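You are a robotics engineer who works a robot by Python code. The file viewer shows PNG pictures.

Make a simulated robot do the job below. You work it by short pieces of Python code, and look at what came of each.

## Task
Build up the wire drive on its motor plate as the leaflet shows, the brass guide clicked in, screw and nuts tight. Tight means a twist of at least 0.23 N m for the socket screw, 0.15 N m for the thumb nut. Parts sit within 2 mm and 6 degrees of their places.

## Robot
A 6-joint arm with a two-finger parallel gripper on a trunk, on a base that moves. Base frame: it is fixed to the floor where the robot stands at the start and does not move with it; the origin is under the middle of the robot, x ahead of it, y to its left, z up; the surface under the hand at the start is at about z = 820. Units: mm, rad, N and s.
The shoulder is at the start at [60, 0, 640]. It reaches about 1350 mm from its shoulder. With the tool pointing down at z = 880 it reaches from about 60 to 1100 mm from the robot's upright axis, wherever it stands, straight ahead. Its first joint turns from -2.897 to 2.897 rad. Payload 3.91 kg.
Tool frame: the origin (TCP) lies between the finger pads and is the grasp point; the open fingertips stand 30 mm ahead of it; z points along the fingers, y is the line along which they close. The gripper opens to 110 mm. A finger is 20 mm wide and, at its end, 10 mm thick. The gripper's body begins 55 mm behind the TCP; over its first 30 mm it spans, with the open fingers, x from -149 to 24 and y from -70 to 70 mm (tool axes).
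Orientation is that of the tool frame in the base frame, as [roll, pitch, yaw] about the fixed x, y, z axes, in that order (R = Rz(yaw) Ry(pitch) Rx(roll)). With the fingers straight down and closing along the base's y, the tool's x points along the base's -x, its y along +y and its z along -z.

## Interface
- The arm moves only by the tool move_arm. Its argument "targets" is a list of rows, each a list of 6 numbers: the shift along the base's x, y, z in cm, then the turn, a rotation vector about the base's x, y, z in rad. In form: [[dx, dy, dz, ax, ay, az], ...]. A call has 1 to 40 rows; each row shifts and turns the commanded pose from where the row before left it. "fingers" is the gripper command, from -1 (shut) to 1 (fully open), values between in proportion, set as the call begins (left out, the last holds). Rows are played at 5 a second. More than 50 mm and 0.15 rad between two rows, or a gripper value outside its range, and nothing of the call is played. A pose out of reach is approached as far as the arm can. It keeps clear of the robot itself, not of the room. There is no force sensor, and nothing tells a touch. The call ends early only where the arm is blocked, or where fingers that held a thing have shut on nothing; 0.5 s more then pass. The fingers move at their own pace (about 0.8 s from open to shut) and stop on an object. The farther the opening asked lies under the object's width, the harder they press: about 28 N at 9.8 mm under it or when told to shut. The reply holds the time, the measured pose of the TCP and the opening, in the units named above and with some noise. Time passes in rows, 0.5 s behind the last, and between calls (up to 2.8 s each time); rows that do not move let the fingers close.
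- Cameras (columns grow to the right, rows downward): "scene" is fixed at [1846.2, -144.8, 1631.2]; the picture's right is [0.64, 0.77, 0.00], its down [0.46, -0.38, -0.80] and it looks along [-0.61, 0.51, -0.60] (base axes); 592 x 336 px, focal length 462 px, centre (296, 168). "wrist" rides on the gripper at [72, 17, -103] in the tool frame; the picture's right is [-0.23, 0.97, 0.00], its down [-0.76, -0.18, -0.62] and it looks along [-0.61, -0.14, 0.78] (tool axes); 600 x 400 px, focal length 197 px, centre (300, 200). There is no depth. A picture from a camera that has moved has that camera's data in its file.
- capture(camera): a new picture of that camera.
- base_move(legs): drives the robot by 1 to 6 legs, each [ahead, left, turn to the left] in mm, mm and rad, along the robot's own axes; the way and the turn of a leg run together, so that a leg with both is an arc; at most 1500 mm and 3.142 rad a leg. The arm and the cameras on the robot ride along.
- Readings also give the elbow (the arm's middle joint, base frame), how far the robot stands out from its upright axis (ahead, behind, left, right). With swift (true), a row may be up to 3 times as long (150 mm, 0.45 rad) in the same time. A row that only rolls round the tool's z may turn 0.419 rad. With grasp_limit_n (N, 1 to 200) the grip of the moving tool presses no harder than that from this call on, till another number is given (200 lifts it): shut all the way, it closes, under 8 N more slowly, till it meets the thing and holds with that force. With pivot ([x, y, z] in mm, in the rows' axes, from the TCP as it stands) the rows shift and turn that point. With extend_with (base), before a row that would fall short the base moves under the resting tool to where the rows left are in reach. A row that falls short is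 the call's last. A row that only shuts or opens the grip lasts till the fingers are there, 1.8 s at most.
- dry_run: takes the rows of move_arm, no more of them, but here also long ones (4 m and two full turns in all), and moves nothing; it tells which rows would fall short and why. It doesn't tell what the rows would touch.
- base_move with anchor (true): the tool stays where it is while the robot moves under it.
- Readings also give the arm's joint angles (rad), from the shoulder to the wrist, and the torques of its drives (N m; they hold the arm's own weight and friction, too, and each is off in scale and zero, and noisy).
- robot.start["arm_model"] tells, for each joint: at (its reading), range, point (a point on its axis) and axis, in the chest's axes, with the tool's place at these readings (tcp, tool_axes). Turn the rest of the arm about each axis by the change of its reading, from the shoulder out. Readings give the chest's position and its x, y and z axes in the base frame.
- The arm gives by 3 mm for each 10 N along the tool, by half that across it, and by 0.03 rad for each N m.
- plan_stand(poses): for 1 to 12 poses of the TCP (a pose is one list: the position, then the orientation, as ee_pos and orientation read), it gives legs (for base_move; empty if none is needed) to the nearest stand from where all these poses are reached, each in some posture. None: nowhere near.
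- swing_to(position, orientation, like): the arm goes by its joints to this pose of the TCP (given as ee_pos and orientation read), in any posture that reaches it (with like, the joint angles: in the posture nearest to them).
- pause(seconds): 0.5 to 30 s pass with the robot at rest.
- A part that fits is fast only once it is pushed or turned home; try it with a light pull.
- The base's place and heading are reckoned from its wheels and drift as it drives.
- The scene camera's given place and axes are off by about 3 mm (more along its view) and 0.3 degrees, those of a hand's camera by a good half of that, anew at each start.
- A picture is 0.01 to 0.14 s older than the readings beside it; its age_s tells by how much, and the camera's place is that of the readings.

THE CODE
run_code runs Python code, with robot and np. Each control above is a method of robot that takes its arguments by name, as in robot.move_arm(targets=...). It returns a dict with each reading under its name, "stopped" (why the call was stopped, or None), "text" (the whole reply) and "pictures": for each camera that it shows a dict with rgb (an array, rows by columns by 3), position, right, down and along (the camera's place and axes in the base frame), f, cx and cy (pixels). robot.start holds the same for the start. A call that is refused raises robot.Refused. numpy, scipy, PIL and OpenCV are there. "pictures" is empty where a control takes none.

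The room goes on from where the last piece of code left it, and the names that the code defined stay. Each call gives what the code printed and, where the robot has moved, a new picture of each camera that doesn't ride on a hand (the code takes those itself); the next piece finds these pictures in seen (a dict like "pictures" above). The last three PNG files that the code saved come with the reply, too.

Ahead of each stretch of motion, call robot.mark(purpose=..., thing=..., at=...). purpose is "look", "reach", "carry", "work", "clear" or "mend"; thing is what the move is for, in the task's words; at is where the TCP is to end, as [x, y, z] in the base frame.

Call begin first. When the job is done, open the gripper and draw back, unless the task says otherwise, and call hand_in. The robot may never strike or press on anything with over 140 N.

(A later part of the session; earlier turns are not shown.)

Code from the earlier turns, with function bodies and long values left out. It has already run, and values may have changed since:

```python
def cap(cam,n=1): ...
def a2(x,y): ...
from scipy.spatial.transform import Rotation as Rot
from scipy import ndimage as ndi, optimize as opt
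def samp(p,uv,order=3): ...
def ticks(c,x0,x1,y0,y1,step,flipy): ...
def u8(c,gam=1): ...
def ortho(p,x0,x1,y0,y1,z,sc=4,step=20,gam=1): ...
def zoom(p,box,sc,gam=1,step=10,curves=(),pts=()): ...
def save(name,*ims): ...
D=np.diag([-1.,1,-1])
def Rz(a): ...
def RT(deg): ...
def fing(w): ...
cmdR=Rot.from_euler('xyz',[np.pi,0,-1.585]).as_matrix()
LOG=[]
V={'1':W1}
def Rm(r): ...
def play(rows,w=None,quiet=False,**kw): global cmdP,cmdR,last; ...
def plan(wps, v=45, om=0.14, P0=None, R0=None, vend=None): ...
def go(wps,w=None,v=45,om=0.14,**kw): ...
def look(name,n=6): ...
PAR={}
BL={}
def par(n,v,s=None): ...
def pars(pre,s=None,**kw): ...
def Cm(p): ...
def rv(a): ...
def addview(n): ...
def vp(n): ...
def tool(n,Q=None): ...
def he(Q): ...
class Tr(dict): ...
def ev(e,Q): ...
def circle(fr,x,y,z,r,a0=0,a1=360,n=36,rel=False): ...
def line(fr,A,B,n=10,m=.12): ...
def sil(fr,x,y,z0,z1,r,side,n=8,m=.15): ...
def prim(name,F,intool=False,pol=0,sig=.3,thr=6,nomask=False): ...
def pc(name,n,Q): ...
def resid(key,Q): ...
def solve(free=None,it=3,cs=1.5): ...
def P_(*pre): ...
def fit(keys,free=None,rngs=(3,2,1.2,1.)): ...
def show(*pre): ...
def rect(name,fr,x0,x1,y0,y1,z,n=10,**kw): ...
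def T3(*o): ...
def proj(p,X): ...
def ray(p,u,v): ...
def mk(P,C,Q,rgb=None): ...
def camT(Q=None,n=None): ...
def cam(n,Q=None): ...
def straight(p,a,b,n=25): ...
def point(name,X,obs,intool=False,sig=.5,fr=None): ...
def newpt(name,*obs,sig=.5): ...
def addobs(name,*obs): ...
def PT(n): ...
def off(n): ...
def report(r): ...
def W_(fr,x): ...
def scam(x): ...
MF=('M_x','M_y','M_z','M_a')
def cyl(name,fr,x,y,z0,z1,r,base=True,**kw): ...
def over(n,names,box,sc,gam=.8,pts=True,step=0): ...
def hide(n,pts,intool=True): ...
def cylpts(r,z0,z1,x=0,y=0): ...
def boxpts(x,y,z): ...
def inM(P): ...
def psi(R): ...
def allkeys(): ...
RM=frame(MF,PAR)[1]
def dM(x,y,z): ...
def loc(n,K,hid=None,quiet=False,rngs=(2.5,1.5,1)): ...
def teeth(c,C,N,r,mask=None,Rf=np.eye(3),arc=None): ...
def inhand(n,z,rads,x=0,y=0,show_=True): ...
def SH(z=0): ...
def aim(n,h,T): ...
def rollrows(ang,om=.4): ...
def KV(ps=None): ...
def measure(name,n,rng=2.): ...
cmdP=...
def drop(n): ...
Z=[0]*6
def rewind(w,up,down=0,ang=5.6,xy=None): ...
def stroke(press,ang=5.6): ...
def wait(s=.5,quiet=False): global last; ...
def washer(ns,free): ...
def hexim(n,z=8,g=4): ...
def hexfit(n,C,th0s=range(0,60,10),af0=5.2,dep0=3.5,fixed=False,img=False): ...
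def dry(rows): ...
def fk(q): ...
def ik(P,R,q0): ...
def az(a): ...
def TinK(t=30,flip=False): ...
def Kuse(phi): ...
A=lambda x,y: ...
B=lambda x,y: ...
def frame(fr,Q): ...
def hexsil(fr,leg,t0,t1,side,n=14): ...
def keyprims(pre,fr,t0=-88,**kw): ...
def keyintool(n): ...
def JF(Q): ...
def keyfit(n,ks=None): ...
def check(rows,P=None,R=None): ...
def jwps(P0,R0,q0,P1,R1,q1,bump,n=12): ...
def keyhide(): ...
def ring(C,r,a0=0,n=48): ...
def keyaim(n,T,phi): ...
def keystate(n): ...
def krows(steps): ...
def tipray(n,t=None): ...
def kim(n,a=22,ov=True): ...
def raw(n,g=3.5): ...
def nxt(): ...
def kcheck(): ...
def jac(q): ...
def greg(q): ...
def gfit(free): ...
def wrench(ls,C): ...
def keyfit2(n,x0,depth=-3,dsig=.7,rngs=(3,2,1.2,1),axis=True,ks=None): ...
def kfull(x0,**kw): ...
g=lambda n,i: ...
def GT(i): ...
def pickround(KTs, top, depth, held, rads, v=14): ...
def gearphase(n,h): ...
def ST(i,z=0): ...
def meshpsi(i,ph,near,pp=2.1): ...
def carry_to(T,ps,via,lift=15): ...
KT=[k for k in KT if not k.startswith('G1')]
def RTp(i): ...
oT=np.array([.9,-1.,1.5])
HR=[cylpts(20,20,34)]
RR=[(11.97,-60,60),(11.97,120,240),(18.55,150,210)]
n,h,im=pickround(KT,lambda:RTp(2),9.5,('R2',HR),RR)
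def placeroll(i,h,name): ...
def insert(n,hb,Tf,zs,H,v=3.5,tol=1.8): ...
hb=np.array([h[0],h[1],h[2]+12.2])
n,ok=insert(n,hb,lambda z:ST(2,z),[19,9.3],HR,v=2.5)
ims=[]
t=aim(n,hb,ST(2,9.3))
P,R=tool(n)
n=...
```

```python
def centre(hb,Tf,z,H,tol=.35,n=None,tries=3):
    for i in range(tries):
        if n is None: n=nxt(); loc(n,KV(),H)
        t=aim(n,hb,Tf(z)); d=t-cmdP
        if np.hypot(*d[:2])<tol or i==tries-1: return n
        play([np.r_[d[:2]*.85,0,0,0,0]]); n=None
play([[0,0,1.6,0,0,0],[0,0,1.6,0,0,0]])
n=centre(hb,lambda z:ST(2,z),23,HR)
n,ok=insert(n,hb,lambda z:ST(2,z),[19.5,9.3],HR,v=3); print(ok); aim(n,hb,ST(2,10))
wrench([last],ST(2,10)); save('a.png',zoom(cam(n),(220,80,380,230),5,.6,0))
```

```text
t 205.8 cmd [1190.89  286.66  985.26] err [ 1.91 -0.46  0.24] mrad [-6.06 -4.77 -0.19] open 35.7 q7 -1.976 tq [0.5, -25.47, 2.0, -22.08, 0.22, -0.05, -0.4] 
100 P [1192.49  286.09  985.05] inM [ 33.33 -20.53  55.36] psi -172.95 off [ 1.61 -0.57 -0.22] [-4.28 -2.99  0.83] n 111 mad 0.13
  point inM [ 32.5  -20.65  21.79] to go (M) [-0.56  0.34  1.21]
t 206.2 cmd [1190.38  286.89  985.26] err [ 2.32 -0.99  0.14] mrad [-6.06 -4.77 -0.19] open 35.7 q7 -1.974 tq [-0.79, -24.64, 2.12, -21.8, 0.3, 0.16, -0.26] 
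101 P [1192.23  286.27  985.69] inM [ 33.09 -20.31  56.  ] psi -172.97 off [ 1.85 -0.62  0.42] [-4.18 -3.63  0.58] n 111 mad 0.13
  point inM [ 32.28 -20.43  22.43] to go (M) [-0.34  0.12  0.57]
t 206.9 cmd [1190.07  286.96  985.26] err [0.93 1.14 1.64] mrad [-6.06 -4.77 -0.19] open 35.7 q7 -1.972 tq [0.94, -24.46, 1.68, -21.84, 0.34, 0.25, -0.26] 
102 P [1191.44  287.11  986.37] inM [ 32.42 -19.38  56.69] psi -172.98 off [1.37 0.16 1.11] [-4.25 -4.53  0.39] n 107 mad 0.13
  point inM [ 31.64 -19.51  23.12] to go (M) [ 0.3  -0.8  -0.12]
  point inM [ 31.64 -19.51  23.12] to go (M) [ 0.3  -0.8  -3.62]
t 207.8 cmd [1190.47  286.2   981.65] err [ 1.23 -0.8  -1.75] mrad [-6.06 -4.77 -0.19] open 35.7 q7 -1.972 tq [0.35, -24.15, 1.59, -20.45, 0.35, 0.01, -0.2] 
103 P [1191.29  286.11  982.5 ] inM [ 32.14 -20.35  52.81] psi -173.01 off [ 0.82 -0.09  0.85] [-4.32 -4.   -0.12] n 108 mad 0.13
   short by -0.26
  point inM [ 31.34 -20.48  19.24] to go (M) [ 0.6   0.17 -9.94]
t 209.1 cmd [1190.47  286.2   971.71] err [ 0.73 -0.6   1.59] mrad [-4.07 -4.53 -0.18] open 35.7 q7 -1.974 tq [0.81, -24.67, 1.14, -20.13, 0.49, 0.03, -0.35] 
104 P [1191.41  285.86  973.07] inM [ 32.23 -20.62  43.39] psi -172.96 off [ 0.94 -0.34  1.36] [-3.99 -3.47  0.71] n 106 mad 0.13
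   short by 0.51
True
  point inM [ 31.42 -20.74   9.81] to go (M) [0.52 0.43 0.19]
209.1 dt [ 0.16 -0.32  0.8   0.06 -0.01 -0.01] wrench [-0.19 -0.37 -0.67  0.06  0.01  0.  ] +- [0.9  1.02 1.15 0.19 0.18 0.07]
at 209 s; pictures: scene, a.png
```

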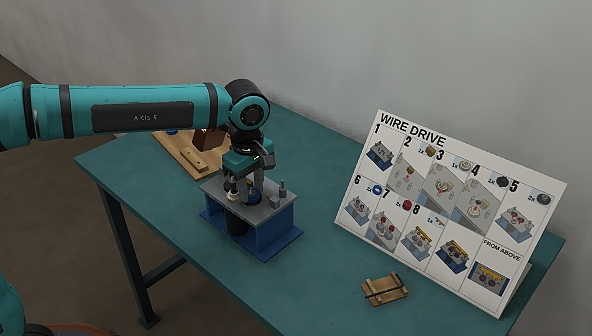

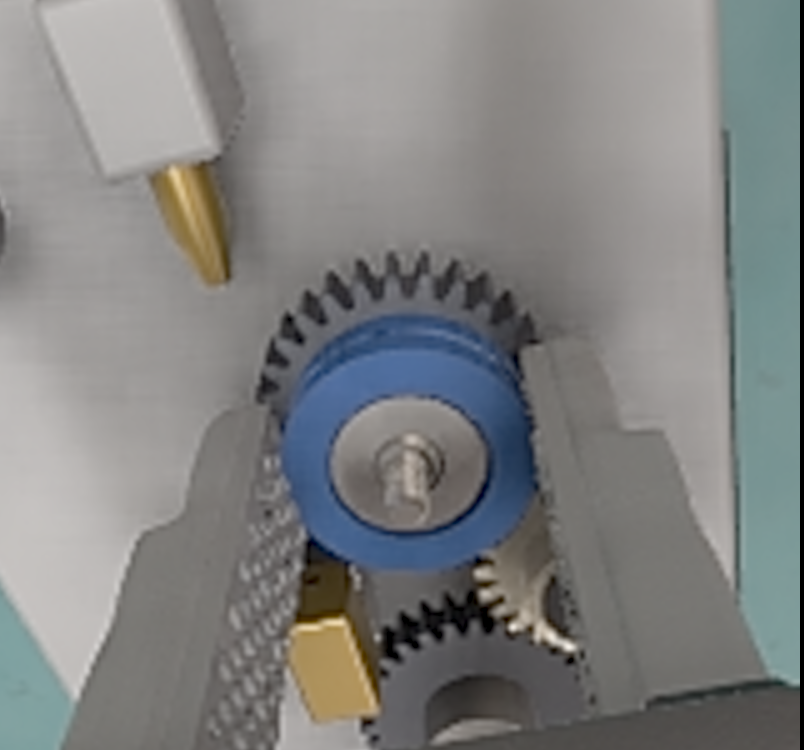

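```python
robot.mark(purpose='clear',thing='first blue roll',at=(cmdP+[0,0,45]).tolist())
play([Z],w=50)
KT=[k for k in KT if not k.startswith('R2')]
# the thumb nuts as landmarks
X1=T3(('91',50+(1045-634)/2.6,240/2.6),('19',50+490/2.5,574/2.5),('2',1195/3,309/3),('11',668/3,647/3))
X2=T3(('91',50+(1003-634)/2.6,603/2.6),('0',1375/3,135/3),('1',378.6,167.6))
pars('N_',z=X1[2],h=3); pars('N1',x=X1[0],y=X1[1]); pars('N2',x=X2[0],y=X2[1])
for g_ in ('N1','N2'): prim(g_+'i',circle(None,g_+'x',g_+'y','N_z','N_h',n=24),thr=10)
fit([('N1i',m) for m in ('1','2','11','18','19','75','83','84','91','92')]+[('N2i',m) for m in ('0','91','83')],free=[k for k in PAR if k.startswith('N')],rngs=(2,1.2,1)); show('N')
KT+=['N1i','N2i']
robot.mark(purpose='reach',thing='second blue roll',at=(RTp(1)+[0,0,20.5]).tolist())
rows=plan([(cmdP+[0,0,52],None),([1000,300,1022],RT(187)),([700,340,945],RT(187)),(RTp(1)-oT+[0,0,52],RT(187))])
play(np.vstack([rows,Z]))
n,h,im=pickround(KT,lambda:RTp(1),9.5,('R1',HR),RR)
assert 34<last['opening']<38
oM=np.array([.8,-.65,1.2])
def aim(n,h,T,rho=.6):
    P,R=tool(n); d=np.array(T)-(P+R@np.array(h)); print('  point inM',inM(P+R@np.array(h)),'to go (M)',RM.T@d)
    return V[n]['cmdP']+d+(1-rho)*np.clip(off(n)[0]-(oM if P[0]>1000 else np.array([.8,-1,1.4])),-1.5,1.5)
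hb=np.array([h[0],h[1],h[2]+12.2]); ps=187
robot.mark(purpose='carry',thing='second blue roll',at=ST(1,hb[2]+10).tolist())
T=ST(1,hb[2]+26)-oM-RT(ps)@[hb[0],hb[1],0]
carry_to(T,ps,[(cmdP+[45,-5,85],.25),([950,305,1035],.6),(T+[-15,0,42],1),(T+[0,0,24],1)])
n=nxt(); loc(n,KV(),HR); h2,im=inhand(n,h[2],RR,h[0],h[1]); aim(n,hb,ST(1,22))
save('a.png',over(n,KV(),(100,0,500,250),2.5),im)
```

```text
t 209.9 cmd [1190.47  286.2   971.71] err [1.13 0.   0.89] mrad [-6.3  -2.79 -0.18] open 49.6 q7 -1.974 tq [0.89, -25.22, 2.59, -20.66, 0.37, 0.05, -0.45] 
[785.09 401.11 862.64] [[19.08, 13.93], [-31.86, -1.62], [-1.56, -8.72], [-11.45, -2.01]]
[663.35 487.14 848.68] [[0.01, -0.22], [-0.03, 0.22], [0.22, -0.01]]
N_z=862.29(0.35)  N_h=2.71(0.10)  N1x=785.21(0.12)  N1y=401.70(0.15)  N2x=665.68(0.41)  N2y=488.09(0.47)
t 214.4 cmd [664.21 345.53 894.11] err [ 2.19 -0.73 -1.41] mrad [-6.06 -4.77 -0.19] open 49.6 q7 -1.155 tq [1.79, -39.95, 1.76, -19.78, 0.26, -0.08, -0.53] 
105 P [665.44 345.16 894.87] inM [-482.14  104.27  -34.82] psi -172.94 off [ 1.22 -0.37  0.76] [-4.39 -4.69  1.05] n 178 mad 0.09
  point inM [-482.01  104.12  -64.82] to go (M) [ -0.52  -0.44 -29.96]
t 215.5 cmd [663.75 345.03 864.15] err [ 1.35 -1.13  1.35] mrad [-6.06 -4.77 -0.19] open 49.6 q7 -1.154 tq [0.3, -38.68, 1.44, -19.89, 0.39, -0.06, -0.51] 
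106 P [664.6  344.35 865.75] inM [-483.07  103.57  -63.94] psi -172.90 off [ 0.85 -0.68  1.6 ] [-4.64 -5.32  1.72] n 172 mad 0.11
  point inM [-482.93  103.41  -93.93] to go (M) [ 0.39  0.27 -1.64]
t 216.4 cmd [664.1  345.35 862.51] err [-0.3   0.25  2.49] mrad [-4.31 -2.54 -0.18] open 35.1 q7 -1.155 tq [-0.74, -38.5, 1.83, -19.87, 0.41, -0.18, -0.33] 
107 P [665.1  345.03 864.08] inM [-482.49  104.18  -65.61] psi -172.95 off [ 1.   -0.32  1.57] [-3.04 -3.02  0.83] n 88 mad 0.11
in hand [ 0.15  0.19 20.47] [np.float64(11.87), np.float64(11.92), np.float64(18.51)] ['0.28', '0.21', '0.11']
t 220.7 cmd [1126.75  278.93  987.15] err [ 0.55 -1.23  1.45] mrad [-4.31 -2.54 -0.18] open 35.1 q7 -1.868 tq [0.65, -23.31, 1.5, -22.0, 0.49, -0.02, -0.36] 
108 P [1127.84  277.99  987.49] inM [-31.83 -20.44  57.8 ] psi -172.98 off [ 1.09 -0.93  0.33] [-5.74 -1.44  0.33] n 174 mad 0.16
in hand [ 0.16 -0.02 20.47] [np.float64(11.93), np.float64(11.93), np.float64(18.53)] ['0.35', '0.20', '0.16']
  point inM [-31.66 -20.82  25.14] to go (M) [-0.28  0.51 -3.14]
at 221 s; pictures: scene, a.png
```

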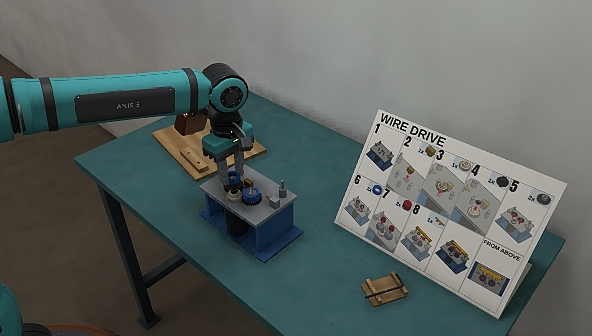

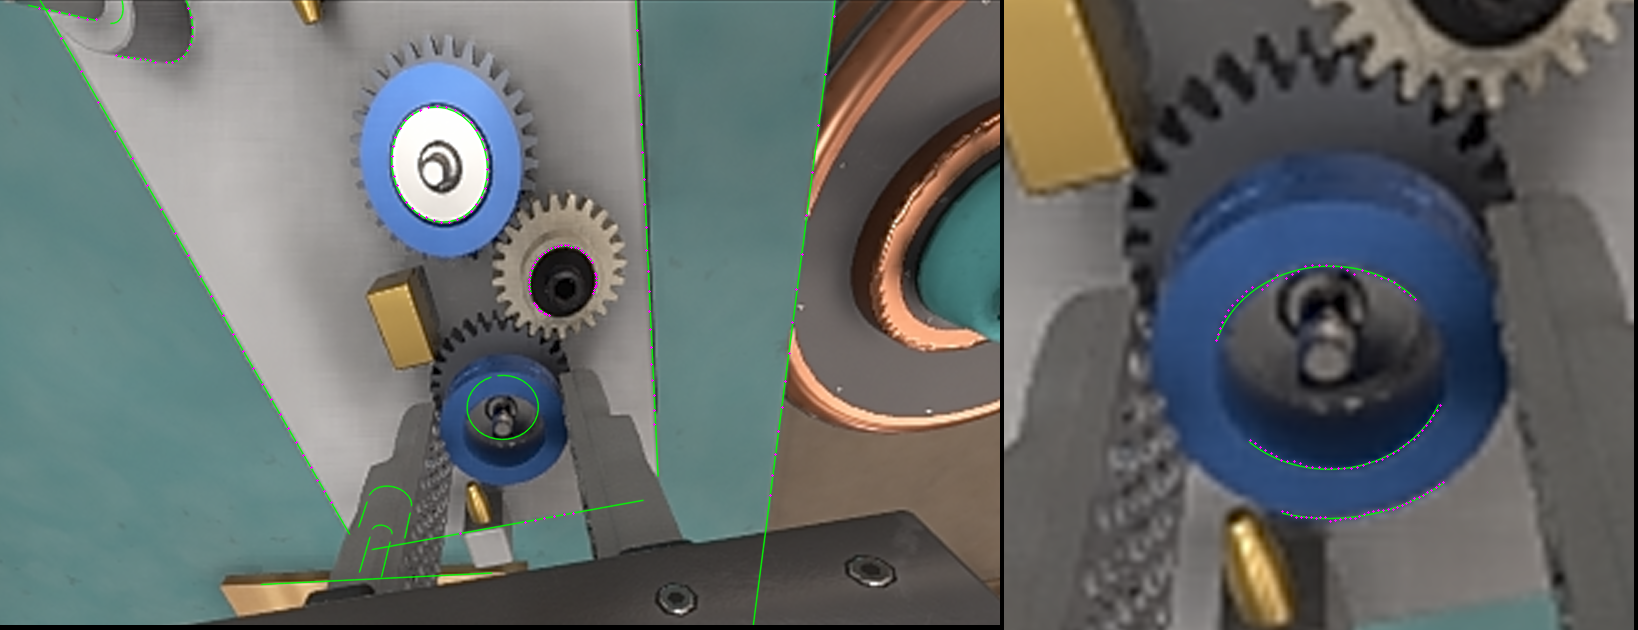

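```python
hb=np.array([.16,0,h[2]+12.2])
n,ok=insert(n,hb,lambda z:ST(1,z),[19.5,9.3],HR,v=3); print(ok); aim(n,hb,ST(1,10))
wrench([last],ST(1,10)); im=zoom(cam(n),(220,80,380,230),4,.6,0)
X1=T3(('91',50+(1045-634)/2.6,240/2.6),('18',50+490/3,574/3),('2',1195/3,309/3),('11',668/3,647/3))
for k in list(BL):
    if k[0] in('N1i','N2i'): BL.pop(k)
pars('N_',z=X1[2],h=3); pars('N1',x=X1[0],y=X1[1]); pars('N2',x=X2[0],y=X2[1])
fit([('N1i',m) for m in ('1','2','11','18','19','75','83','84','91','92','105')]+[('N2i',m) for m in ('0','91','83','105','106')],free=[k for k in PAR if k.startswith('N')],rngs=(2,1.2,1)); show('N')
def NT(i): return np.array([PAR['N%dx'%i],PAR['N%dy'%i],PAR['N_z']])
g=lambda m,i:ortho(cam(m),NT(i)[0]-20,NT(i)[0]+20,NT(i)[1]-20,NT(i)[1]+20,NT(i)[2],14,10,.7)
save('a.png',im,g('92',1),g('105',2))
for m,i in (('91',1),('92',1),('105',2),('106',2)): print(m,[(N,'%.1f %.1f'%(abs(hh),np.degrees(np.angle(hh))/N)) for N in (10,12,13,14,16) for hh in [teeth(cam(m),NT(i),N,12.8)@[1,-1,0]]])
```

```text
point inM [-31.65 -20.63  25.13] to go (M) [-0.29  0.32 -5.63]
t 222.0 cmd [1126.53  279.09  981.17] err [ 1.47 -1.19  0.33] mrad [-4.31 -2.54 -0.18] open 35.1 q7 -1.868 tq [0.11, -22.18, 2.73, -21.21, 0.39, -0.01, -0.36] 
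109 P [1127.62  278.87  981.79] inM [-31.94 -19.54  52.1 ] psi -172.96 off [ 1.08 -0.22  0.61] [-5.62 -0.95  0.71] n 170 mad 0.15
   short by -0.07
  point inM [-31.77 -19.72  19.43] to go (M) [ -0.17  -0.59 -10.13]
t 223.3 cmd [1126.53  279.09  970.8 ] err [ 0.77 -2.29  0.3 ] mrad [-2.33 -2.3  -0.18] open 35.1 q7 -1.868 tq [0.92, -22.47, 1.71, -19.36, 0.29, 0.09, -0.42] 
110 P [1127.3   278.65  972.38] inM [-32.28 -19.72  42.7 ] psi -172.97 off [ 0.77 -0.45  1.58] [-5.26 -1.79  0.57] n 157 mad 0.16
   short by 0.73
True
  point inM [-32.09 -19.9   10.03] to go (M) [ 0.15 -0.41 -0.03]
223.3 dt [ 0.24 -0.24  1.57 -0.14  0.07 -0.08] wrench [ 0.37 -1.   -1.58  0.08 -0.01  0.07] +- [0.9  1.03 1.17 0.19 0.18 0.07]
[792.12 415.42 849.39] [[0.41, 0.18], [-0.03, -0.05], [0.16, 0.21], [-0.03, -0.06]]
N_z=849.59(0.10)  N_h=3.23(0.02)  N1x=791.93(0.03)  N1y=415.54(0.05)  N2x=663.71(0.09)  N2y=486.79(0.13)
91 [(10, '0.4 6.9'), (12, '1.1 -9.1'), (13, '2.2 -6.6'), (14, '11.3 0.4'), (16, '0.4 -3.6')]
92 [(10, '0.4 -13.4'), (12, '1.7 -8.9'), (13, '2.6 -7.5'), (14, '13.7 0.3'), (16, '0.3 7.4')]
105 [(10, '0.2 9.9'), (12, '0.4 0.3'), (13, '0.7 5.4'), (14, '5.4 -10.2'), (16, '0.7 8.2')]
106 [(10, '0.0 -15.8'), (12, '0.5 6.8'), (13, '0.9 8.0'), (14, '6.3 -10.3'), (16, '1.0 6.7')]
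at 223 s; pictures: scene, a.png
```

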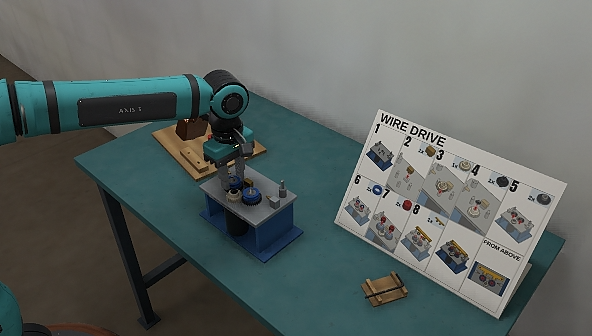

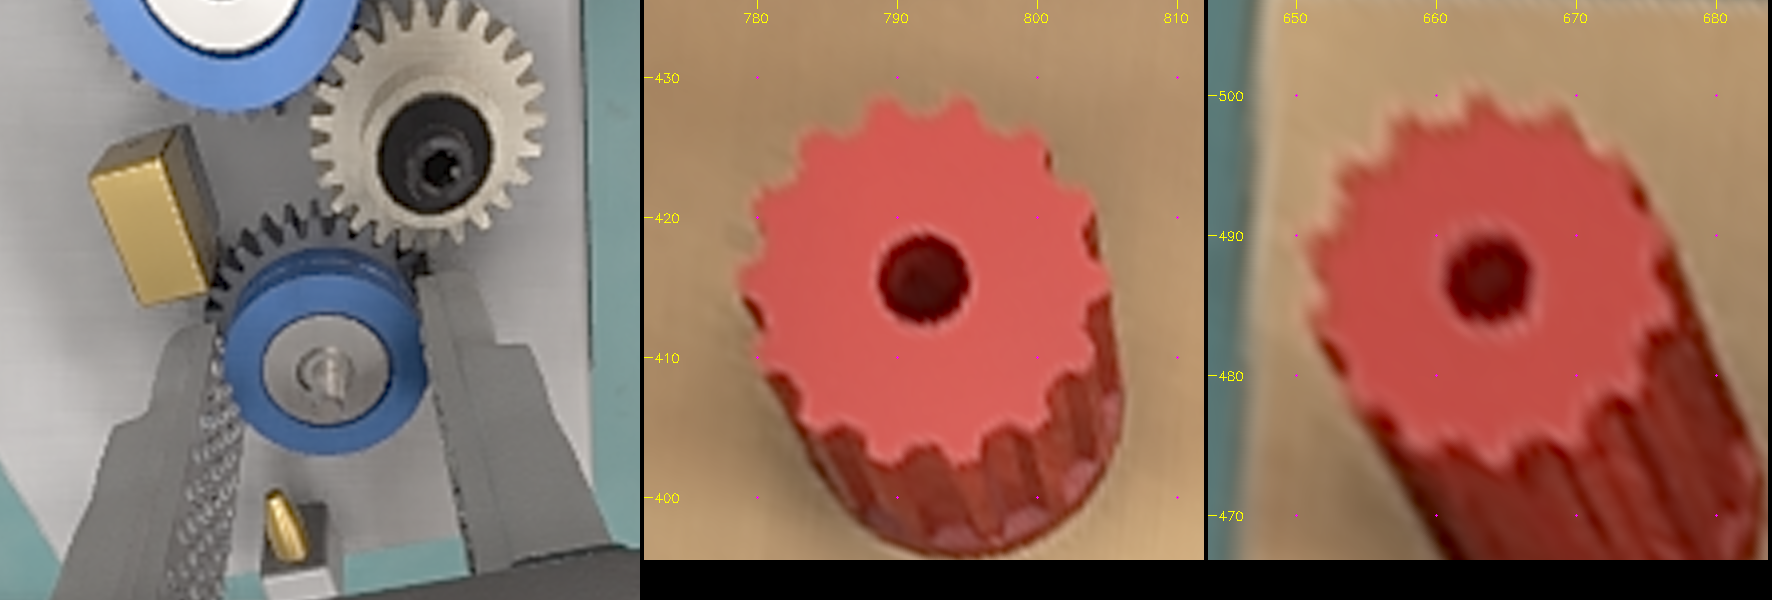

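```python
robot.mark(purpose='clear',thing='second blue roll',at=(cmdP+[0,0,45]).tolist())
play([Z],w=43)
KT=[k for k in KT if not k.startswith('R1')]
robot.mark(purpose='reach',thing='first thumb nut',at=(NT(1)+[0,0,19]).tolist())
rows=plan([(cmdP+[0,0,52],None),([1000,330,1022],RT(194)),([822,403,950],RT(204)),(NT(1)-oT+[0,0,50],RT(206.06))])
play(np.vstack([rows,Z]))
HN=[cylpts(15,17,39)]; NR=[(3.23,0,360)]
def nutphase(n,h):
    hh=teeth(camT(PAR,n),h,14,12.7,V[n]['mask'],D)@[1,-1,0]; print('  nut phase in hand %.2f amp %.1f'%(np.degrees(np.angle(hh))/14,abs(hh))); return np.degrees(np.angle(hh))/14
n,h,im0=pickround(KT,lambda:NT(1),11,('N1',HN),NR); nutphase(n,h)
assert 23<last['opening']<28
hb=np.array([h[0],h[1],h[2]+18.2]); ps=241
robot.mark(purpose='carry',thing='first thumb nut',at=ST(2,hb[2]+28).tolist())
T=ST(2,hb[2]+37.5)-oM-RT(ps)@[hb[0],hb[1],0]
carry_to(T,ps,[(cmdP+[35,-20,85],.25),([960,340,1040],.6),(T+[-15,0,30],1)])
n=nxt(); loc(n,KV(),HN); h2,im=inhand(n,h[2],NR,h[0],h[1]); nutphase(n,h2); aim(n,hb,ST(2,34))
dry([[0,0,-10,0,0,0]]+[[0,0,0,0,0,-5.834/4]]*4)
save('a.png',over(n,KV(),(100,0,500,250),2.5),im)
```

```text
t 223.9 cmd [1126.53  279.09  970.8 ] err [ 0.57 -1.59 -0.8 ] mrad [-4.56 -0.56  0.83] open 43.2 q7 -1.868 tq [1.59, -22.1, 1.04, -19.59, 0.3, 0.17, -0.29] 
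t 228.0 cmd [791.03 416.54 898.09] err [ 1.07 -0.04  1.41] mrad [ 3.65 -1.56  0.17] open 43.2 q7 -1.691 tq [1.33, -40.92, 1.28, -20.71, 0.32, 0.13, -0.39] 
111 P [791.92 415.88 899.69] inM [-347.78  158.54  -30.  ] psi -153.89 off [ 0.89 -0.66  1.6 ] [ 2.49 -0.7   0.9 ] n 147 mad 0.08
  point inM [-347.75  158.61  -60.  ] to go (M) [ -0.07  -0.41 -30.3 ]
t 229.1 cmd [791.05 416.26 867.87] err [ 1.75 -0.76  1.53] mrad [ 3.65 -1.56  0.17] open 43.2 q7 -1.689 tq [0.6, -40.24, 2.45, -21.45, 0.46, -0.09, -0.24] 
112 P [792.11 415.66 869.77] inM [-347.62  158.3   -59.92] psi -153.89 off [ 1.06 -0.6   1.9 ] [ 2.62 -1.12  0.82] n 88 mad 0.09
  point inM [-347.57  158.38  -89.92] to go (M) [-0.24 -0.17 -1.18]
t 229.7 cmd [790.94 416.22 866.89] err [ 1.76 -0.62  2.01] mrad [ 3.63 -3.79  0.17] open 23.4 q7 -1.689 tq [0.99, -37.88, 1.2, -18.87, 0.43, 0.04, -0.24] 
113 P [792.12 415.8  868.69] inM [-347.59  158.44  -61.  ] psi -153.89 off [ 1.18 -0.42  1.79] [ 2.05 -2.    0.86] n 63 mad 0.09
in hand [-0.42  0.09 19.1 ] [np.float64(3.26)] ['0.07']
  nut phase in hand -1.65 amp 4.0
t 234.1 cmd [1190.41  287.19 1003.28] err [ 1.99 -1.19  1.52] mrad [-3.4   0.06 -0.65] open 23.4 q7 -2.916 tq [0.18, -23.83, 2.58, -21.22, 0.35, -0.01, -0.32] 
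114 P [1191.7   286.61 1003.49] inM [ 32.61 -19.91  73.8 ] psi -119.10 off [ 1.29 -0.58  0.21] [-1.6  -2.3  -1.71] n 277 mad 0.11
in hand [-0.36  0.04 19.1 ] [np.float64(3.25)] ['0.11']
  nut phase in hand -1.62 amp 2.6
  point inM [ 32.51 -20.37  36.51] to go (M) [-0.57  0.06 -2.51]
every row is in reach
at 234 s; pictures: scene, a.png
```

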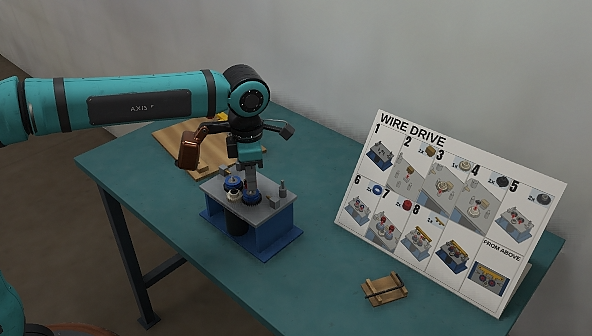

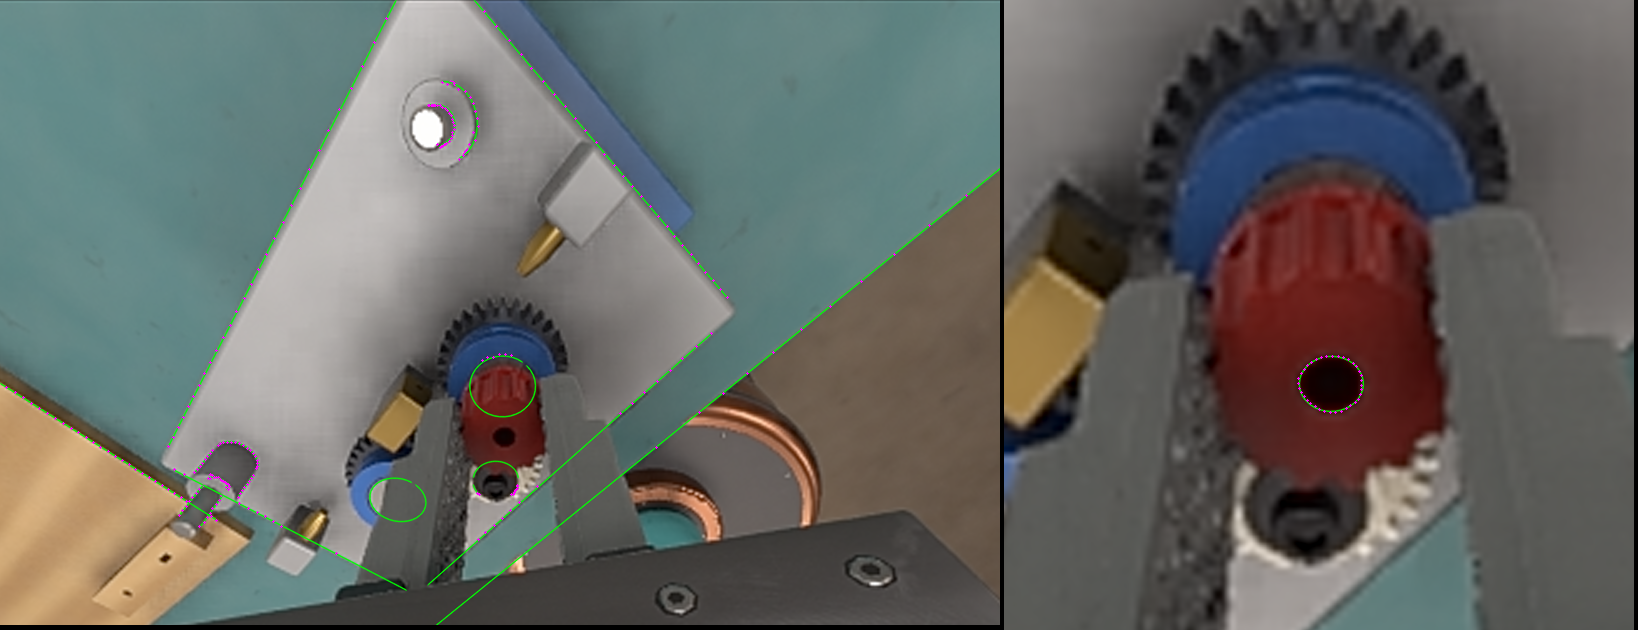

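```python
KS=P_('Mp','Mq','Xw','Yo1')
n,ok=insert(n,hb,lambda z:ST(2,z),[31,28,25.5],HN,v=2.5,tol=1.3); print(ok); aim(n,hb,ST(2,22)); wrench([last],ST(2,30))
```

```text
point inM [ 32.51 -20.37  36.51] to go (M) [-0.57  0.06 -5.51]
t 235.2 cmd [1190.03  287.21  997.38] err [ 0.87 -0.21  0.22] mrad [-3.4   0.06 -0.65] open 23.4 q7 -2.915 tq [0.94, -24.91, 0.82, -21.81, 0.18, 0.05, -0.33] 
115 P [1190.93  287.17  997.81] inM [ 31.92 -19.26  68.13] psi -119.05 off [ 0.9  -0.04  0.44] [-3.36 -1.34 -0.89] n 271 mad 0.14
   short by -0.17
  point inM [ 31.78 -19.78  30.83] to go (M) [ 0.16 -0.53 -2.83]
t 236.0 cmd [1190.03  287.21  994.24] err [ 1.77  0.39 -0.84] mrad [-4.27  0.55 -0.65] open 23.4 q7 -2.915 tq [-0.77, -24.54, 1.18, -20.37, 0.41, -0.08, -0.41] 
116 P [1190.82  286.9   994.11] inM [ 31.77 -19.51  64.43] psi -119.07 off [ 0.79 -0.3  -0.12] [-4.32 -1.29 -1.27] n 263 mad 0.12
   short by -0.87
  point inM [ 31.62 -20.07  27.13] to go (M) [ 0.32 -0.24 -1.63]
t 236.5 cmd [1190.03  287.21  992.07] err [ 0.27 -2.01  0.93] mrad [-3.4   0.06 -0.65] open 23.4 q7 -2.915 tq [1.25, -22.86, 1.41, -20.48, 0.53, -0.17, -0.38] 
117 P [1190.95  286.47  992.98] inM [ 31.85 -19.95  63.29] psi -119.09 off [ 0.92 -0.74  0.9 ] [-2.95 -1.48 -1.64] n 259 mad 0.12
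   short by 0.50
True
  point inM [ 31.72 -20.46  26.  ] to go (M) [ 0.22  0.15 -4.  ]
236.5 dt [ 0.6   1.52  0.53  0.22 -0.3  -0.04] wrench [ 0.14  1.35 -1.71  0.02  0.1   0.03] +- [0.9  1.02 1.15 0.19 0.18 0.07]
at 237 s; pictures: scene
```

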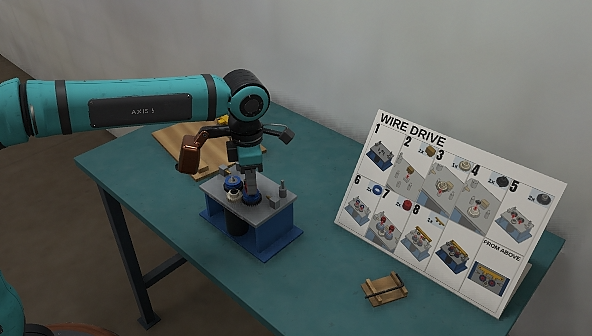

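```python
robot.mark(purpose='work',thing='first thumb nut',at=ST(2,hb[2]+22).tolist())
play([[.1,-.1,-.9,0,0,0],[0,0,-.9,0,0,0]]); n=nxt(); loc(n,KV(),HN); aim(n,hb,ST(2,22)); wrench([last],ST(2,30))
SA=5.834
def nutstate(n,i):
    par('Nz',inM(tool(n)[0])[2]-19.1,3); prim('Nq',circle(MF,('-' if i==1 else '')+'m_dx','m_dy','Nz','N_h',n=24),thr=4,nomask=True)
    fit([('Nq',n)],free=['Nz'],rngs=(2,1.2)); BL.pop(('Nq',n),0)
    hh=teeth(cam(n),ST(i,PAR['Nz']),14,12.7,V[n]['mask'])@[1,-1,0]; ph=np.degrees(np.angle(hh))/14
    print('  >> nut top %.2f  tcp z %.2f  phase world %.1f in hand %.1f  lag %.1f'%(PAR['Nz'],inM(tool(n)[0])[2],ph,(ph-psi(tool(n)[1])+12.857)%25.714-12.857,off(n)[1][2])); wrench([last],ST(i,30))
    return PAR['Nz'],(ph-psi(tool(n)[1])+12.857)%25.714-12.857
nutstate(n,2)
play(np.vstack([rollrows(-SA),Z])); n=nxt(); loc(n,KV(),HN); nutstate(n,2)
save('a.png',zoom(cam(n),(240,110,360,220),6,.6,0))
```

```text
t 237.1 cmd [1190.13  287.11  990.27] err [ 0.17 -2.01  2.63] mrad [-3.4   0.06  0.35] open 23.4 q7 -2.915 tq [-0.99, -20.81, 1.73, -15.96, 0.56, 0.02, -0.51] 
118 P [1190.95  286.46  992.99] inM [ 31.85 -19.97  63.31] psi -119.05 off [ 0.82 -0.65  2.72] [-2.51 -2.22 -0.86] n 260 mad 0.11
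  point inM [ 31.74 -20.47  26.01] to go (M) [ 0.2   0.15 -4.01]
237.1 dt [-1.64  3.57  5.05  0.25 -0.11 -0.17] wrench [-1.74  0.22 -8.06  0.07 -0.09  0.17] +- [0.9  1.02 1.15 0.19 0.18 0.07]
  >> nut top 44.53  tcp z 63.31  phase world 8.1 in hand -1.4  lag -0.9
237.1 dt [-1.64  3.57  5.05  0.25 -0.11 -0.17] wrench [-1.74  0.22 -8.06  0.07 -0.09  0.17] +- [0.9  1.02 1.15 0.19 0.18 0.07]
t 241.0 cmd [1190.13  287.11  990.27] err [ 1.37 -0.61  1.23] mrad [ 1.85 -2.7  -0.84] open 23.4 q7 2.92 tq [2.75, -22.23, 0.85, -19.09, 0.5, -0.18, -0.35] 
119 P [1190.91  286.29  992.21] inM [ 31.78 -20.12  62.53] psi -93.01 off [ 0.78 -0.82  1.94] [-0.29 -3.72  4.34] n 288 mad 0.17
  >> nut top 43.80  tcp z 62.53  phase world 8.5 in hand -1.4  lag 4.3
241.0 dt [ 2.1   2.13  1.9   0.26 -0.31 -0.01] wrench [ 0.84  0.86 -3.64  0.09  0.22 -0.01] +- [0.9  1.03 1.15 0.19 0.18 0.07]
at 241 s; pictures: scene, a.png
```

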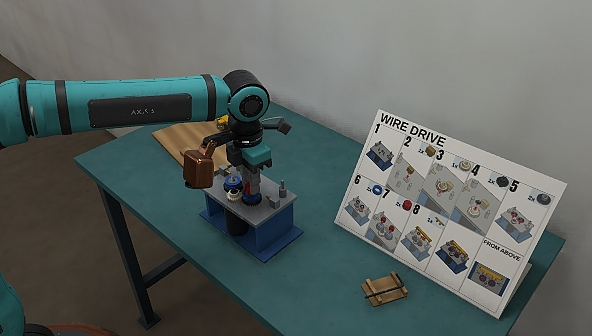

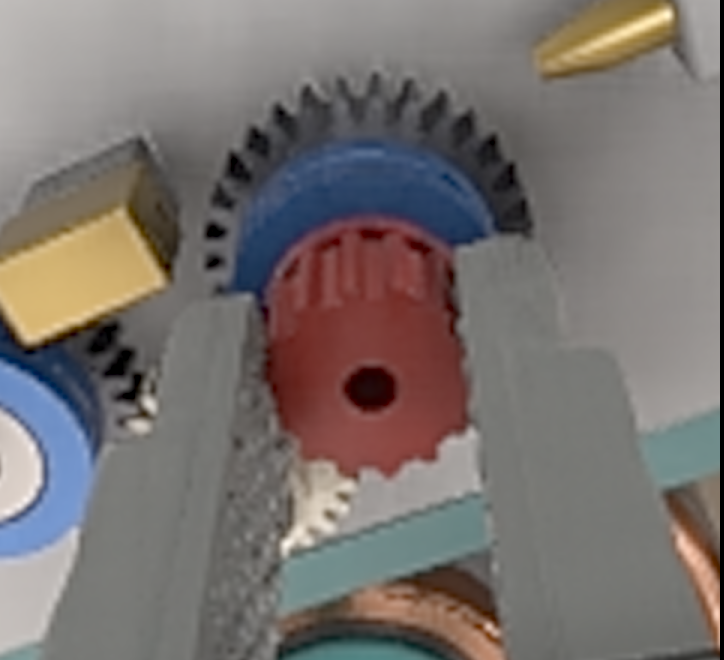

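```python
def rundown(i,maxn):
    for k in range(maxn):
        xy=ST(i)[:2]-oM[:2]-cmdP[:2]
        play(np.vstack([Z,np.r_[xy,.6 if k==0 and FIRST[0] else 0,0,0,.1],rollrows(SA-.1)]),w=33); FIRST[0]=False
        n=nxt(); loc(n,KV(),HN,quiet=True); z0,p0=nutstate(n,i)
        play(np.vstack([Z,[0,0,-.9,0,0,-.1],rollrows(-SA+.1)]),w=0)
        n=nxt(); loc(n,KV(),HN,quiet=True); z1,p1=nutstate(n,i)
        if abs((p1-p0+12.857)%25.714-12.857)>3 or last['joint torques'][6]>-.12 or z1<40.5: break
    return n
FIRST=[True]
n=rundown(2,4)
save('a.png',zoom(cam(n),(240,110,360,220),6,.6,0))
```

```text
t 245.7 cmd [1190.29  286.78  990.87] err [ 1.61 -0.58  0.53] mrad [0.29 0.52 1.35] open 33.5 q7 -2.92 tq [1.05, -24.62, 0.49, -21.57, 0.22, 0.26, -0.23] 
  >> nut top 43.68  tcp z 60.71  phase world 7.9 in hand -1.7  lag 0.8
245.7 dt [ 0.4  -0.27 -0.59 -0.1   0.13  0.11] wrench [ 0.4  -0.42  0.89 -0.03  0.01 -0.11] +- [0.9  1.03 1.15 0.19 0.18 0.07]
t 250.2 cmd [1190.29  286.78  989.97] err [ 0.21 -0.78 -1.17] mrad [ 3.79 -3.82 -0.84] open 23.4 q7 2.918 tq [1.39, -24.16, 1.69, -21.52, 0.2, 0.18, -0.49] 
  >> nut top 42.97  tcp z 60.26  phase world 8.5 in hand -1.5  lag 7.6
250.2 dt [ 0.74  0.08 -0.53 -0.04  0.06 -0.15] wrench [ 0.6  -0.11  0.57 -0.01  0.08  0.14] +- [0.9  1.03 1.15 0.19 0.18 0.07]
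t 254.6 cmd [1190.29  286.78  989.97] err [ 0.51 -0.38 -1.17] mrad [ 0.1  -1.88  2.35] open 33.5 q7 -2.92 tq [2.04, -24.83, 0.32, -21.03, 0.44, 0.08, -0.23] 
  >> nut top 42.45  tcp z 60.10  phase world 8.1 in hand -1.3  lag -2.8
254.6 dt [ 1.39 -0.49 -0.06  0.13 -0.05  0.11] wrench [ 0.48 -0.15  0.38  0.06  0.12 -0.12] +- [0.91 1.04 1.15 0.19 0.18 0.07]
t 259.1 cmd [1190.29  286.78  989.07] err [ 0.91 -0.38 -0.07] mrad [ 3.91 -1.81  3.16] open 23.5 q7 2.915 tq [2.12, -25.67, 1.16, -20.2, -0.42, 0.39, -0.6] 
  >> nut top 41.95  tcp z 59.57  phase world 9.7 in hand -0.3  lag 6.6
259.1 dt [ 1.47 -1.33  0.77 -0.66  0.26 -0.26] wrench [ 2.2  -2.4   0.13  0.07 -0.    0.25] +- [0.91 1.04 1.15 0.19 0.18 0.07]
t 263.5 cmd [1190.29  286.78  989.07] err [ 0.91 -0.78 -0.27] mrad [-5.24 -1.21  2.36] open 33.5 q7 -2.918 tq [-0.35, -23.99, 1.72, -21.84, 0.15, 0.13, -0.36] 
  >> nut top 41.78  tcp z 59.19  phase world 9.4 in hand 0.1  lag -5.1
263.5 dt [-1.    0.4  -0.88 -0.16 -0.   -0.02] wrench [-0.04  0.56  0.71 -0.09 -0.1   0.03] +- [0.91 1.04 1.15 0.19 0.18 0.07]
t 268.0 cmd [1190.29  286.78  988.17] err [1.81 0.12 0.13] mrad [-3.15 -2.41 -3.83] open 23.7 q7 2.92 tq [-0.05, -25.02, 1.0, -22.83, 0.49, -0.28, -0.49] 
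  >> nut top 41.15  tcp z 58.45  phase world 11.3 in hand 1.5  lag 3.7
268.0 dt [-0.7  -0.63 -1.87  0.25 -0.41 -0.15] wrench [-0.52  2.07  2.36 -0.01  0.01  0.15] +- [0.91 1.04 1.15 0.19 0.18 0.07]
t 272.4 cmd [1190.29  286.78  988.17] err [2.01 0.42 0.63] mrad [-0.11  1.88  4.35] open 32.7 q7 -2.922 tq [-0.03, -24.4, 0.61, -21.1, 0.2, 0.22, -0.24] 
  >> nut top 40.81  tcp z 58.65  phase world 10.4 in hand 1.0  lag -2.8
272.4 dt [-0.68 -0.   -0.13 -0.11  0.09  0.1 ] wrench [-0.21 -0.19  0.18 -0.04 -0.09 -0.1 ] +- [0.91 1.04 1.15 0.19 0.18 0.07]
t 277.0 cmd [1190.29  286.78  987.27] err [1.51 0.22 0.23] mrad [-3.13 -2.43 10.17] open 24.0 q7 2.908 tq [2.15, -24.2, 0.74, -20.37, -0.27, 0.35, -0.21] 
  >> nut top 40.86  tcp z 57.61  phase world 9.5 in hand -0.9  lag 13.2
277.0 dt [ 1.5   0.18  0.58 -0.51  0.22  0.13] wrench [ 1.97 -1.5  -0.68 -0.01  0.   -0.14] +- [0.91 1.05 1.15 0.19 0.18 0.07]
at 277 s; pictures: scene, a.png
```

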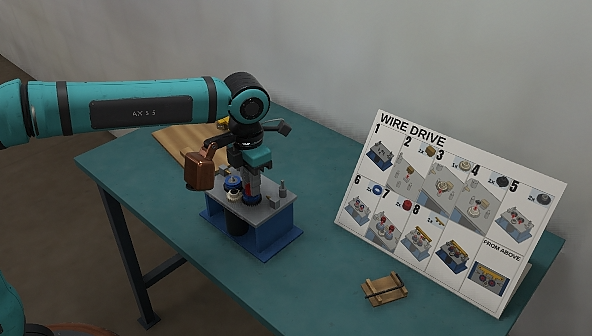

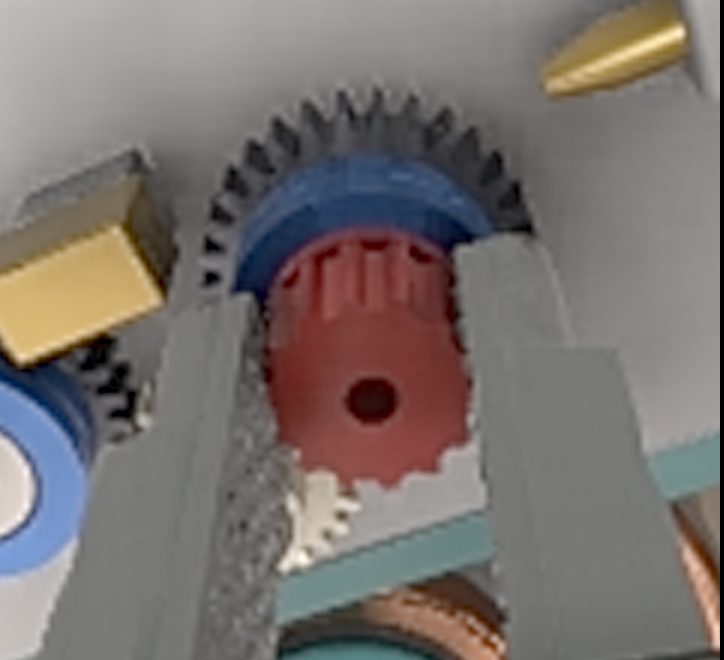

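```python
import inspect
print(cmdP,psi(cmdR),{k:v for k,v in last.items() if k not in('pictures',)})
```

```text
[1190.29  286.78  987.27] -93.26357767932342 {'stopped': None, 'text': "clock: 277.0\nee_pos: [1191.8, 287.0, 987.5]\norientation: [3.139, 0.003, 1.524]\nopening: 24.0\njoint angles: [0.267, -0.03, 0.0, 1.758, -0.002, 1.412, 2.908]\njoint torques: [2.15, -24.2, 0.74, -20.37, -0.27, 0.35, -0.21]\nelbow: [1037.9, -242.0, 1235.4]\njoints allow a turn about the tool's z of: [0.0, -5.934]\nrobot x, y, heading: [1029.7, -328.7, 1.554]\nstands out: [719.0, 305.0, 305.0, 305.0]\nchest position: [1030.0, -267.7, 639.3]\nchest axes: [[0.0146, 0.9999, -0.0028], [-0.9999, 0.0146, 0.0004], [0.0004, 0.0028, 1.0]]", 'clock': 277.0, 'ee_pos': [1191.8, 287.0, 987.5], 'orientation': [3.139, 0.003, 1.524], 'opening': 24.0, 'joint angles': [0.267, -0.03, 0.0, 1.758, -0.002, 1.412, 2.908], 'joint torques': [2.15, -24.2, 0.74, -20.37, -0.27, 0.35, -0.21], 'elbow': [1037.9, -242.0, 1235.4], "joints allow a turn about the tool's z of": [0.0, -5.934], 'robot x, y, heading': [1029.7, -328.7, 1.554], 'stands out': [719.0, 305.0, 305.0, 305.0], 'chest position': [1030.0, -267.7, 639.3], 'chest axes': [[0.0146, 0.9999, -0.0028], [-0.9999, 0.0146, 0.0004], [0.0004, 0.0028, 1.0]]}
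at 277 s; pictures: none, as the robot has not moved
```

```python
for l,P,R in LOG[-14:]:
    Ra=Rot.from_euler('xyz',l['orientation']).as_matrix()
    print(l['clock'],l['opening'],'lag',np.round(Rot.from_matrix(Ra@R.T).as_rotvec()*1e3,1),'q7',l['joint angles'][6],'psi %.1f'%psi(R),'tq',l['joint torques'],np.round(np.array(l['ee_pos'])-P,1))
p=cap('wrist',6)
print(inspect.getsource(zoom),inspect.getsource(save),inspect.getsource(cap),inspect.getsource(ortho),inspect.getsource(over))
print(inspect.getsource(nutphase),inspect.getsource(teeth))
```

```text
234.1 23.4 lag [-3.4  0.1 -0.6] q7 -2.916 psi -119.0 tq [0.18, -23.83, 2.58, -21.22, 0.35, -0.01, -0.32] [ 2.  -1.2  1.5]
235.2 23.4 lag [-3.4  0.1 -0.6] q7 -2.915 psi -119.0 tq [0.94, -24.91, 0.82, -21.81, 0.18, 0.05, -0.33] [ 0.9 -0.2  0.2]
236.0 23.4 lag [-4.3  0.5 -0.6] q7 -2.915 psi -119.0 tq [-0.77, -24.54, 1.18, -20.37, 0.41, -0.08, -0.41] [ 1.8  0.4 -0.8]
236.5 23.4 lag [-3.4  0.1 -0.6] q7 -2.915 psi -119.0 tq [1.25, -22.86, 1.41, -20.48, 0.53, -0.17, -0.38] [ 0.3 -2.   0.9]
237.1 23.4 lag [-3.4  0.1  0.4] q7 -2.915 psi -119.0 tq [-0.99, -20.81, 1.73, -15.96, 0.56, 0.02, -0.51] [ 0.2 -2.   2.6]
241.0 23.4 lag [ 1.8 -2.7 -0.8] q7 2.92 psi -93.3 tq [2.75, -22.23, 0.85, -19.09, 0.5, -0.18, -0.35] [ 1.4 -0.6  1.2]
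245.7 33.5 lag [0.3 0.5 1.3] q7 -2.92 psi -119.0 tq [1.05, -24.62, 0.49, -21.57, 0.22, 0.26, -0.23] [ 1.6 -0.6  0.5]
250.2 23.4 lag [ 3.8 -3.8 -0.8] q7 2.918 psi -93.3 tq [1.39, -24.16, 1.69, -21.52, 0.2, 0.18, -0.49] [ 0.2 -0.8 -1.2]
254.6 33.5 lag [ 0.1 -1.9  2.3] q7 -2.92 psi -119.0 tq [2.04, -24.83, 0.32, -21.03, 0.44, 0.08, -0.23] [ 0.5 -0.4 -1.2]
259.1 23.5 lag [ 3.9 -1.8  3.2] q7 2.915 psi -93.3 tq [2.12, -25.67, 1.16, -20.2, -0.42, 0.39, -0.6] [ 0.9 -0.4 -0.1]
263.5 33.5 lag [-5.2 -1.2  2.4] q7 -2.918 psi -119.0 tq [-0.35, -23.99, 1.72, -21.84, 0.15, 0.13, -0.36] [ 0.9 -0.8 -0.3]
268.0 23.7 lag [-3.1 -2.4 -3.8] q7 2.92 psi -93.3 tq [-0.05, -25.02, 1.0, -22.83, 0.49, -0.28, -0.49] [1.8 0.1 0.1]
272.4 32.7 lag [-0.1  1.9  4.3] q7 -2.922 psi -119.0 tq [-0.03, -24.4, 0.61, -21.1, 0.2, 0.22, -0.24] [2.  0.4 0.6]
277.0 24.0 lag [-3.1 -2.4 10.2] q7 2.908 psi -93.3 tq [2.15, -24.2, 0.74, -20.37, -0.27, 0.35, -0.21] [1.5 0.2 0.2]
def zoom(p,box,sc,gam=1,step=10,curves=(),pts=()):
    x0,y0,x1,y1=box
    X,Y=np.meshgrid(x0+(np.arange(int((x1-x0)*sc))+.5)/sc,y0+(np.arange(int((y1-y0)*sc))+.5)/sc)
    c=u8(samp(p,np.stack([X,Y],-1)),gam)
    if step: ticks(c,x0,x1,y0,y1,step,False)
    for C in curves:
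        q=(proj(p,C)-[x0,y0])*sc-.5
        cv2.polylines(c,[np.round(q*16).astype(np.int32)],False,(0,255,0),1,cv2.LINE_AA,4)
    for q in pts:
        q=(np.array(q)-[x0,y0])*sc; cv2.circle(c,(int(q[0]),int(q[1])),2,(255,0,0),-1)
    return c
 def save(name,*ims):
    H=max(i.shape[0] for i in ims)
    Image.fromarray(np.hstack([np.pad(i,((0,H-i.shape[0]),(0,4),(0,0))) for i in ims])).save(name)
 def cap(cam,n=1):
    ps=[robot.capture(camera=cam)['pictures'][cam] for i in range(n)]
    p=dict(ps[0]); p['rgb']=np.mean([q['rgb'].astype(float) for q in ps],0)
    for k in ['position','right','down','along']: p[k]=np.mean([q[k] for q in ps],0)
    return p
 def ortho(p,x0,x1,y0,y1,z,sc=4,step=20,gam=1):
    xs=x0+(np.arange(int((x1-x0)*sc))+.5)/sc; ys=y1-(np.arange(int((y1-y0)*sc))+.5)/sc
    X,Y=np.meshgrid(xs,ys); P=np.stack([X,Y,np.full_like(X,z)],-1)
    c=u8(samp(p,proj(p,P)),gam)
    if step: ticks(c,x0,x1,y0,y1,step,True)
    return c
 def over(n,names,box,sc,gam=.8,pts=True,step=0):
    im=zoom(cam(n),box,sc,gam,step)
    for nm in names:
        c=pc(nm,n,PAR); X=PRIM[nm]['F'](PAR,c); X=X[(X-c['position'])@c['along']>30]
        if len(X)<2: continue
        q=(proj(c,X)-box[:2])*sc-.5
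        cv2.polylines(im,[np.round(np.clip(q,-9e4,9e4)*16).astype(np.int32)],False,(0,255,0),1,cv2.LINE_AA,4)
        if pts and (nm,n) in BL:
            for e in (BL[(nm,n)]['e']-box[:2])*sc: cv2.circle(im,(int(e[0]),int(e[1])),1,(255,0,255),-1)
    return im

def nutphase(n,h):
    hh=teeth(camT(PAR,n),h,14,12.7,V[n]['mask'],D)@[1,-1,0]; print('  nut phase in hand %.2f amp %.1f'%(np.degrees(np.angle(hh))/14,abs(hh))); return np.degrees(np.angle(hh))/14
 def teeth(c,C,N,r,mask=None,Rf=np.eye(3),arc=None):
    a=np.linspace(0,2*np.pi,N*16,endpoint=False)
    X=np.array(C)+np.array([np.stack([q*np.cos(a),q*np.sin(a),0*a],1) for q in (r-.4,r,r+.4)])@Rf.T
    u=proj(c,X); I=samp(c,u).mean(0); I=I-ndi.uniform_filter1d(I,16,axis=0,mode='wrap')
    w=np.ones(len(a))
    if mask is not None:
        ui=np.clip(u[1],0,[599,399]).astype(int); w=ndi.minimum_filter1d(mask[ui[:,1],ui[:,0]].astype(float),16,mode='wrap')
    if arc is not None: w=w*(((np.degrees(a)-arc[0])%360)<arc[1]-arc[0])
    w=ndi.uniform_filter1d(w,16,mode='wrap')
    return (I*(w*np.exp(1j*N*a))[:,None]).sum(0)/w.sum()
at 277 s; pictures: none, as the robot has not moved
```

```python
for k in range(2):
    wait(quiet=True); l=last; Ra=Rot.from_euler('xyz',l['orientation']).as_matrix()
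    print(l['clock'],l['opening'],'lag',np.round(Rot.from_matrix(Ra@cmdR.T).as_rotvec()*1e3,1),'q7',l['joint angles'][6],'tq',l['joint torques'],np.round(np.array(l['ee_pos'])-cmdP,1))
n=nxt(); loc(n,KV(),HN); nutstate(n,2)
save('a.png',zoom(V[n],(200,60,400,260),4,.8,0),zoom(V[n],(0,0,600,400),1.5,.8,0))
print(list(V)[-12:])
```

```text
277.5 23.5 lag [-3.2 -3.4  9.2] q7 2.909 tq [1.91, -24.53, 1.36, -20.72, -0.34, 0.4, -0.01] [1.5 0.2 0.2]
278.0 23.5 lag [-3.2 -3.4  9.2] q7 2.911 tq [3.51, -25.26, 2.17, -20.97, -0.15, 0.4, 0.0] [1.5 0.2 0.2]
128 P [1190.95  286.69  987.26] inM [ 31.88 -19.74  57.58] psi -92.82 off [ 0.67 -0.09 -0.01] [-2.77 -3.21  7.72] n 290 mad 0.16
  >> nut top 40.77  tcp z 57.58  phase world 9.7 in hand -0.4  lag 7.7
278.0 dt [ 2.86 -0.94 -0.02 -0.39  0.27  0.34] wrench [ 2.36 -1.98  0.75  0.04  0.11 -0.35] +- [0.91 1.04 1.15 0.19 0.18 0.07]
['117', '118', '119', '120', '121', '122', '123', '124', '125', '126', '127', '128']
at 278 s; pictures: scene, a.png
```

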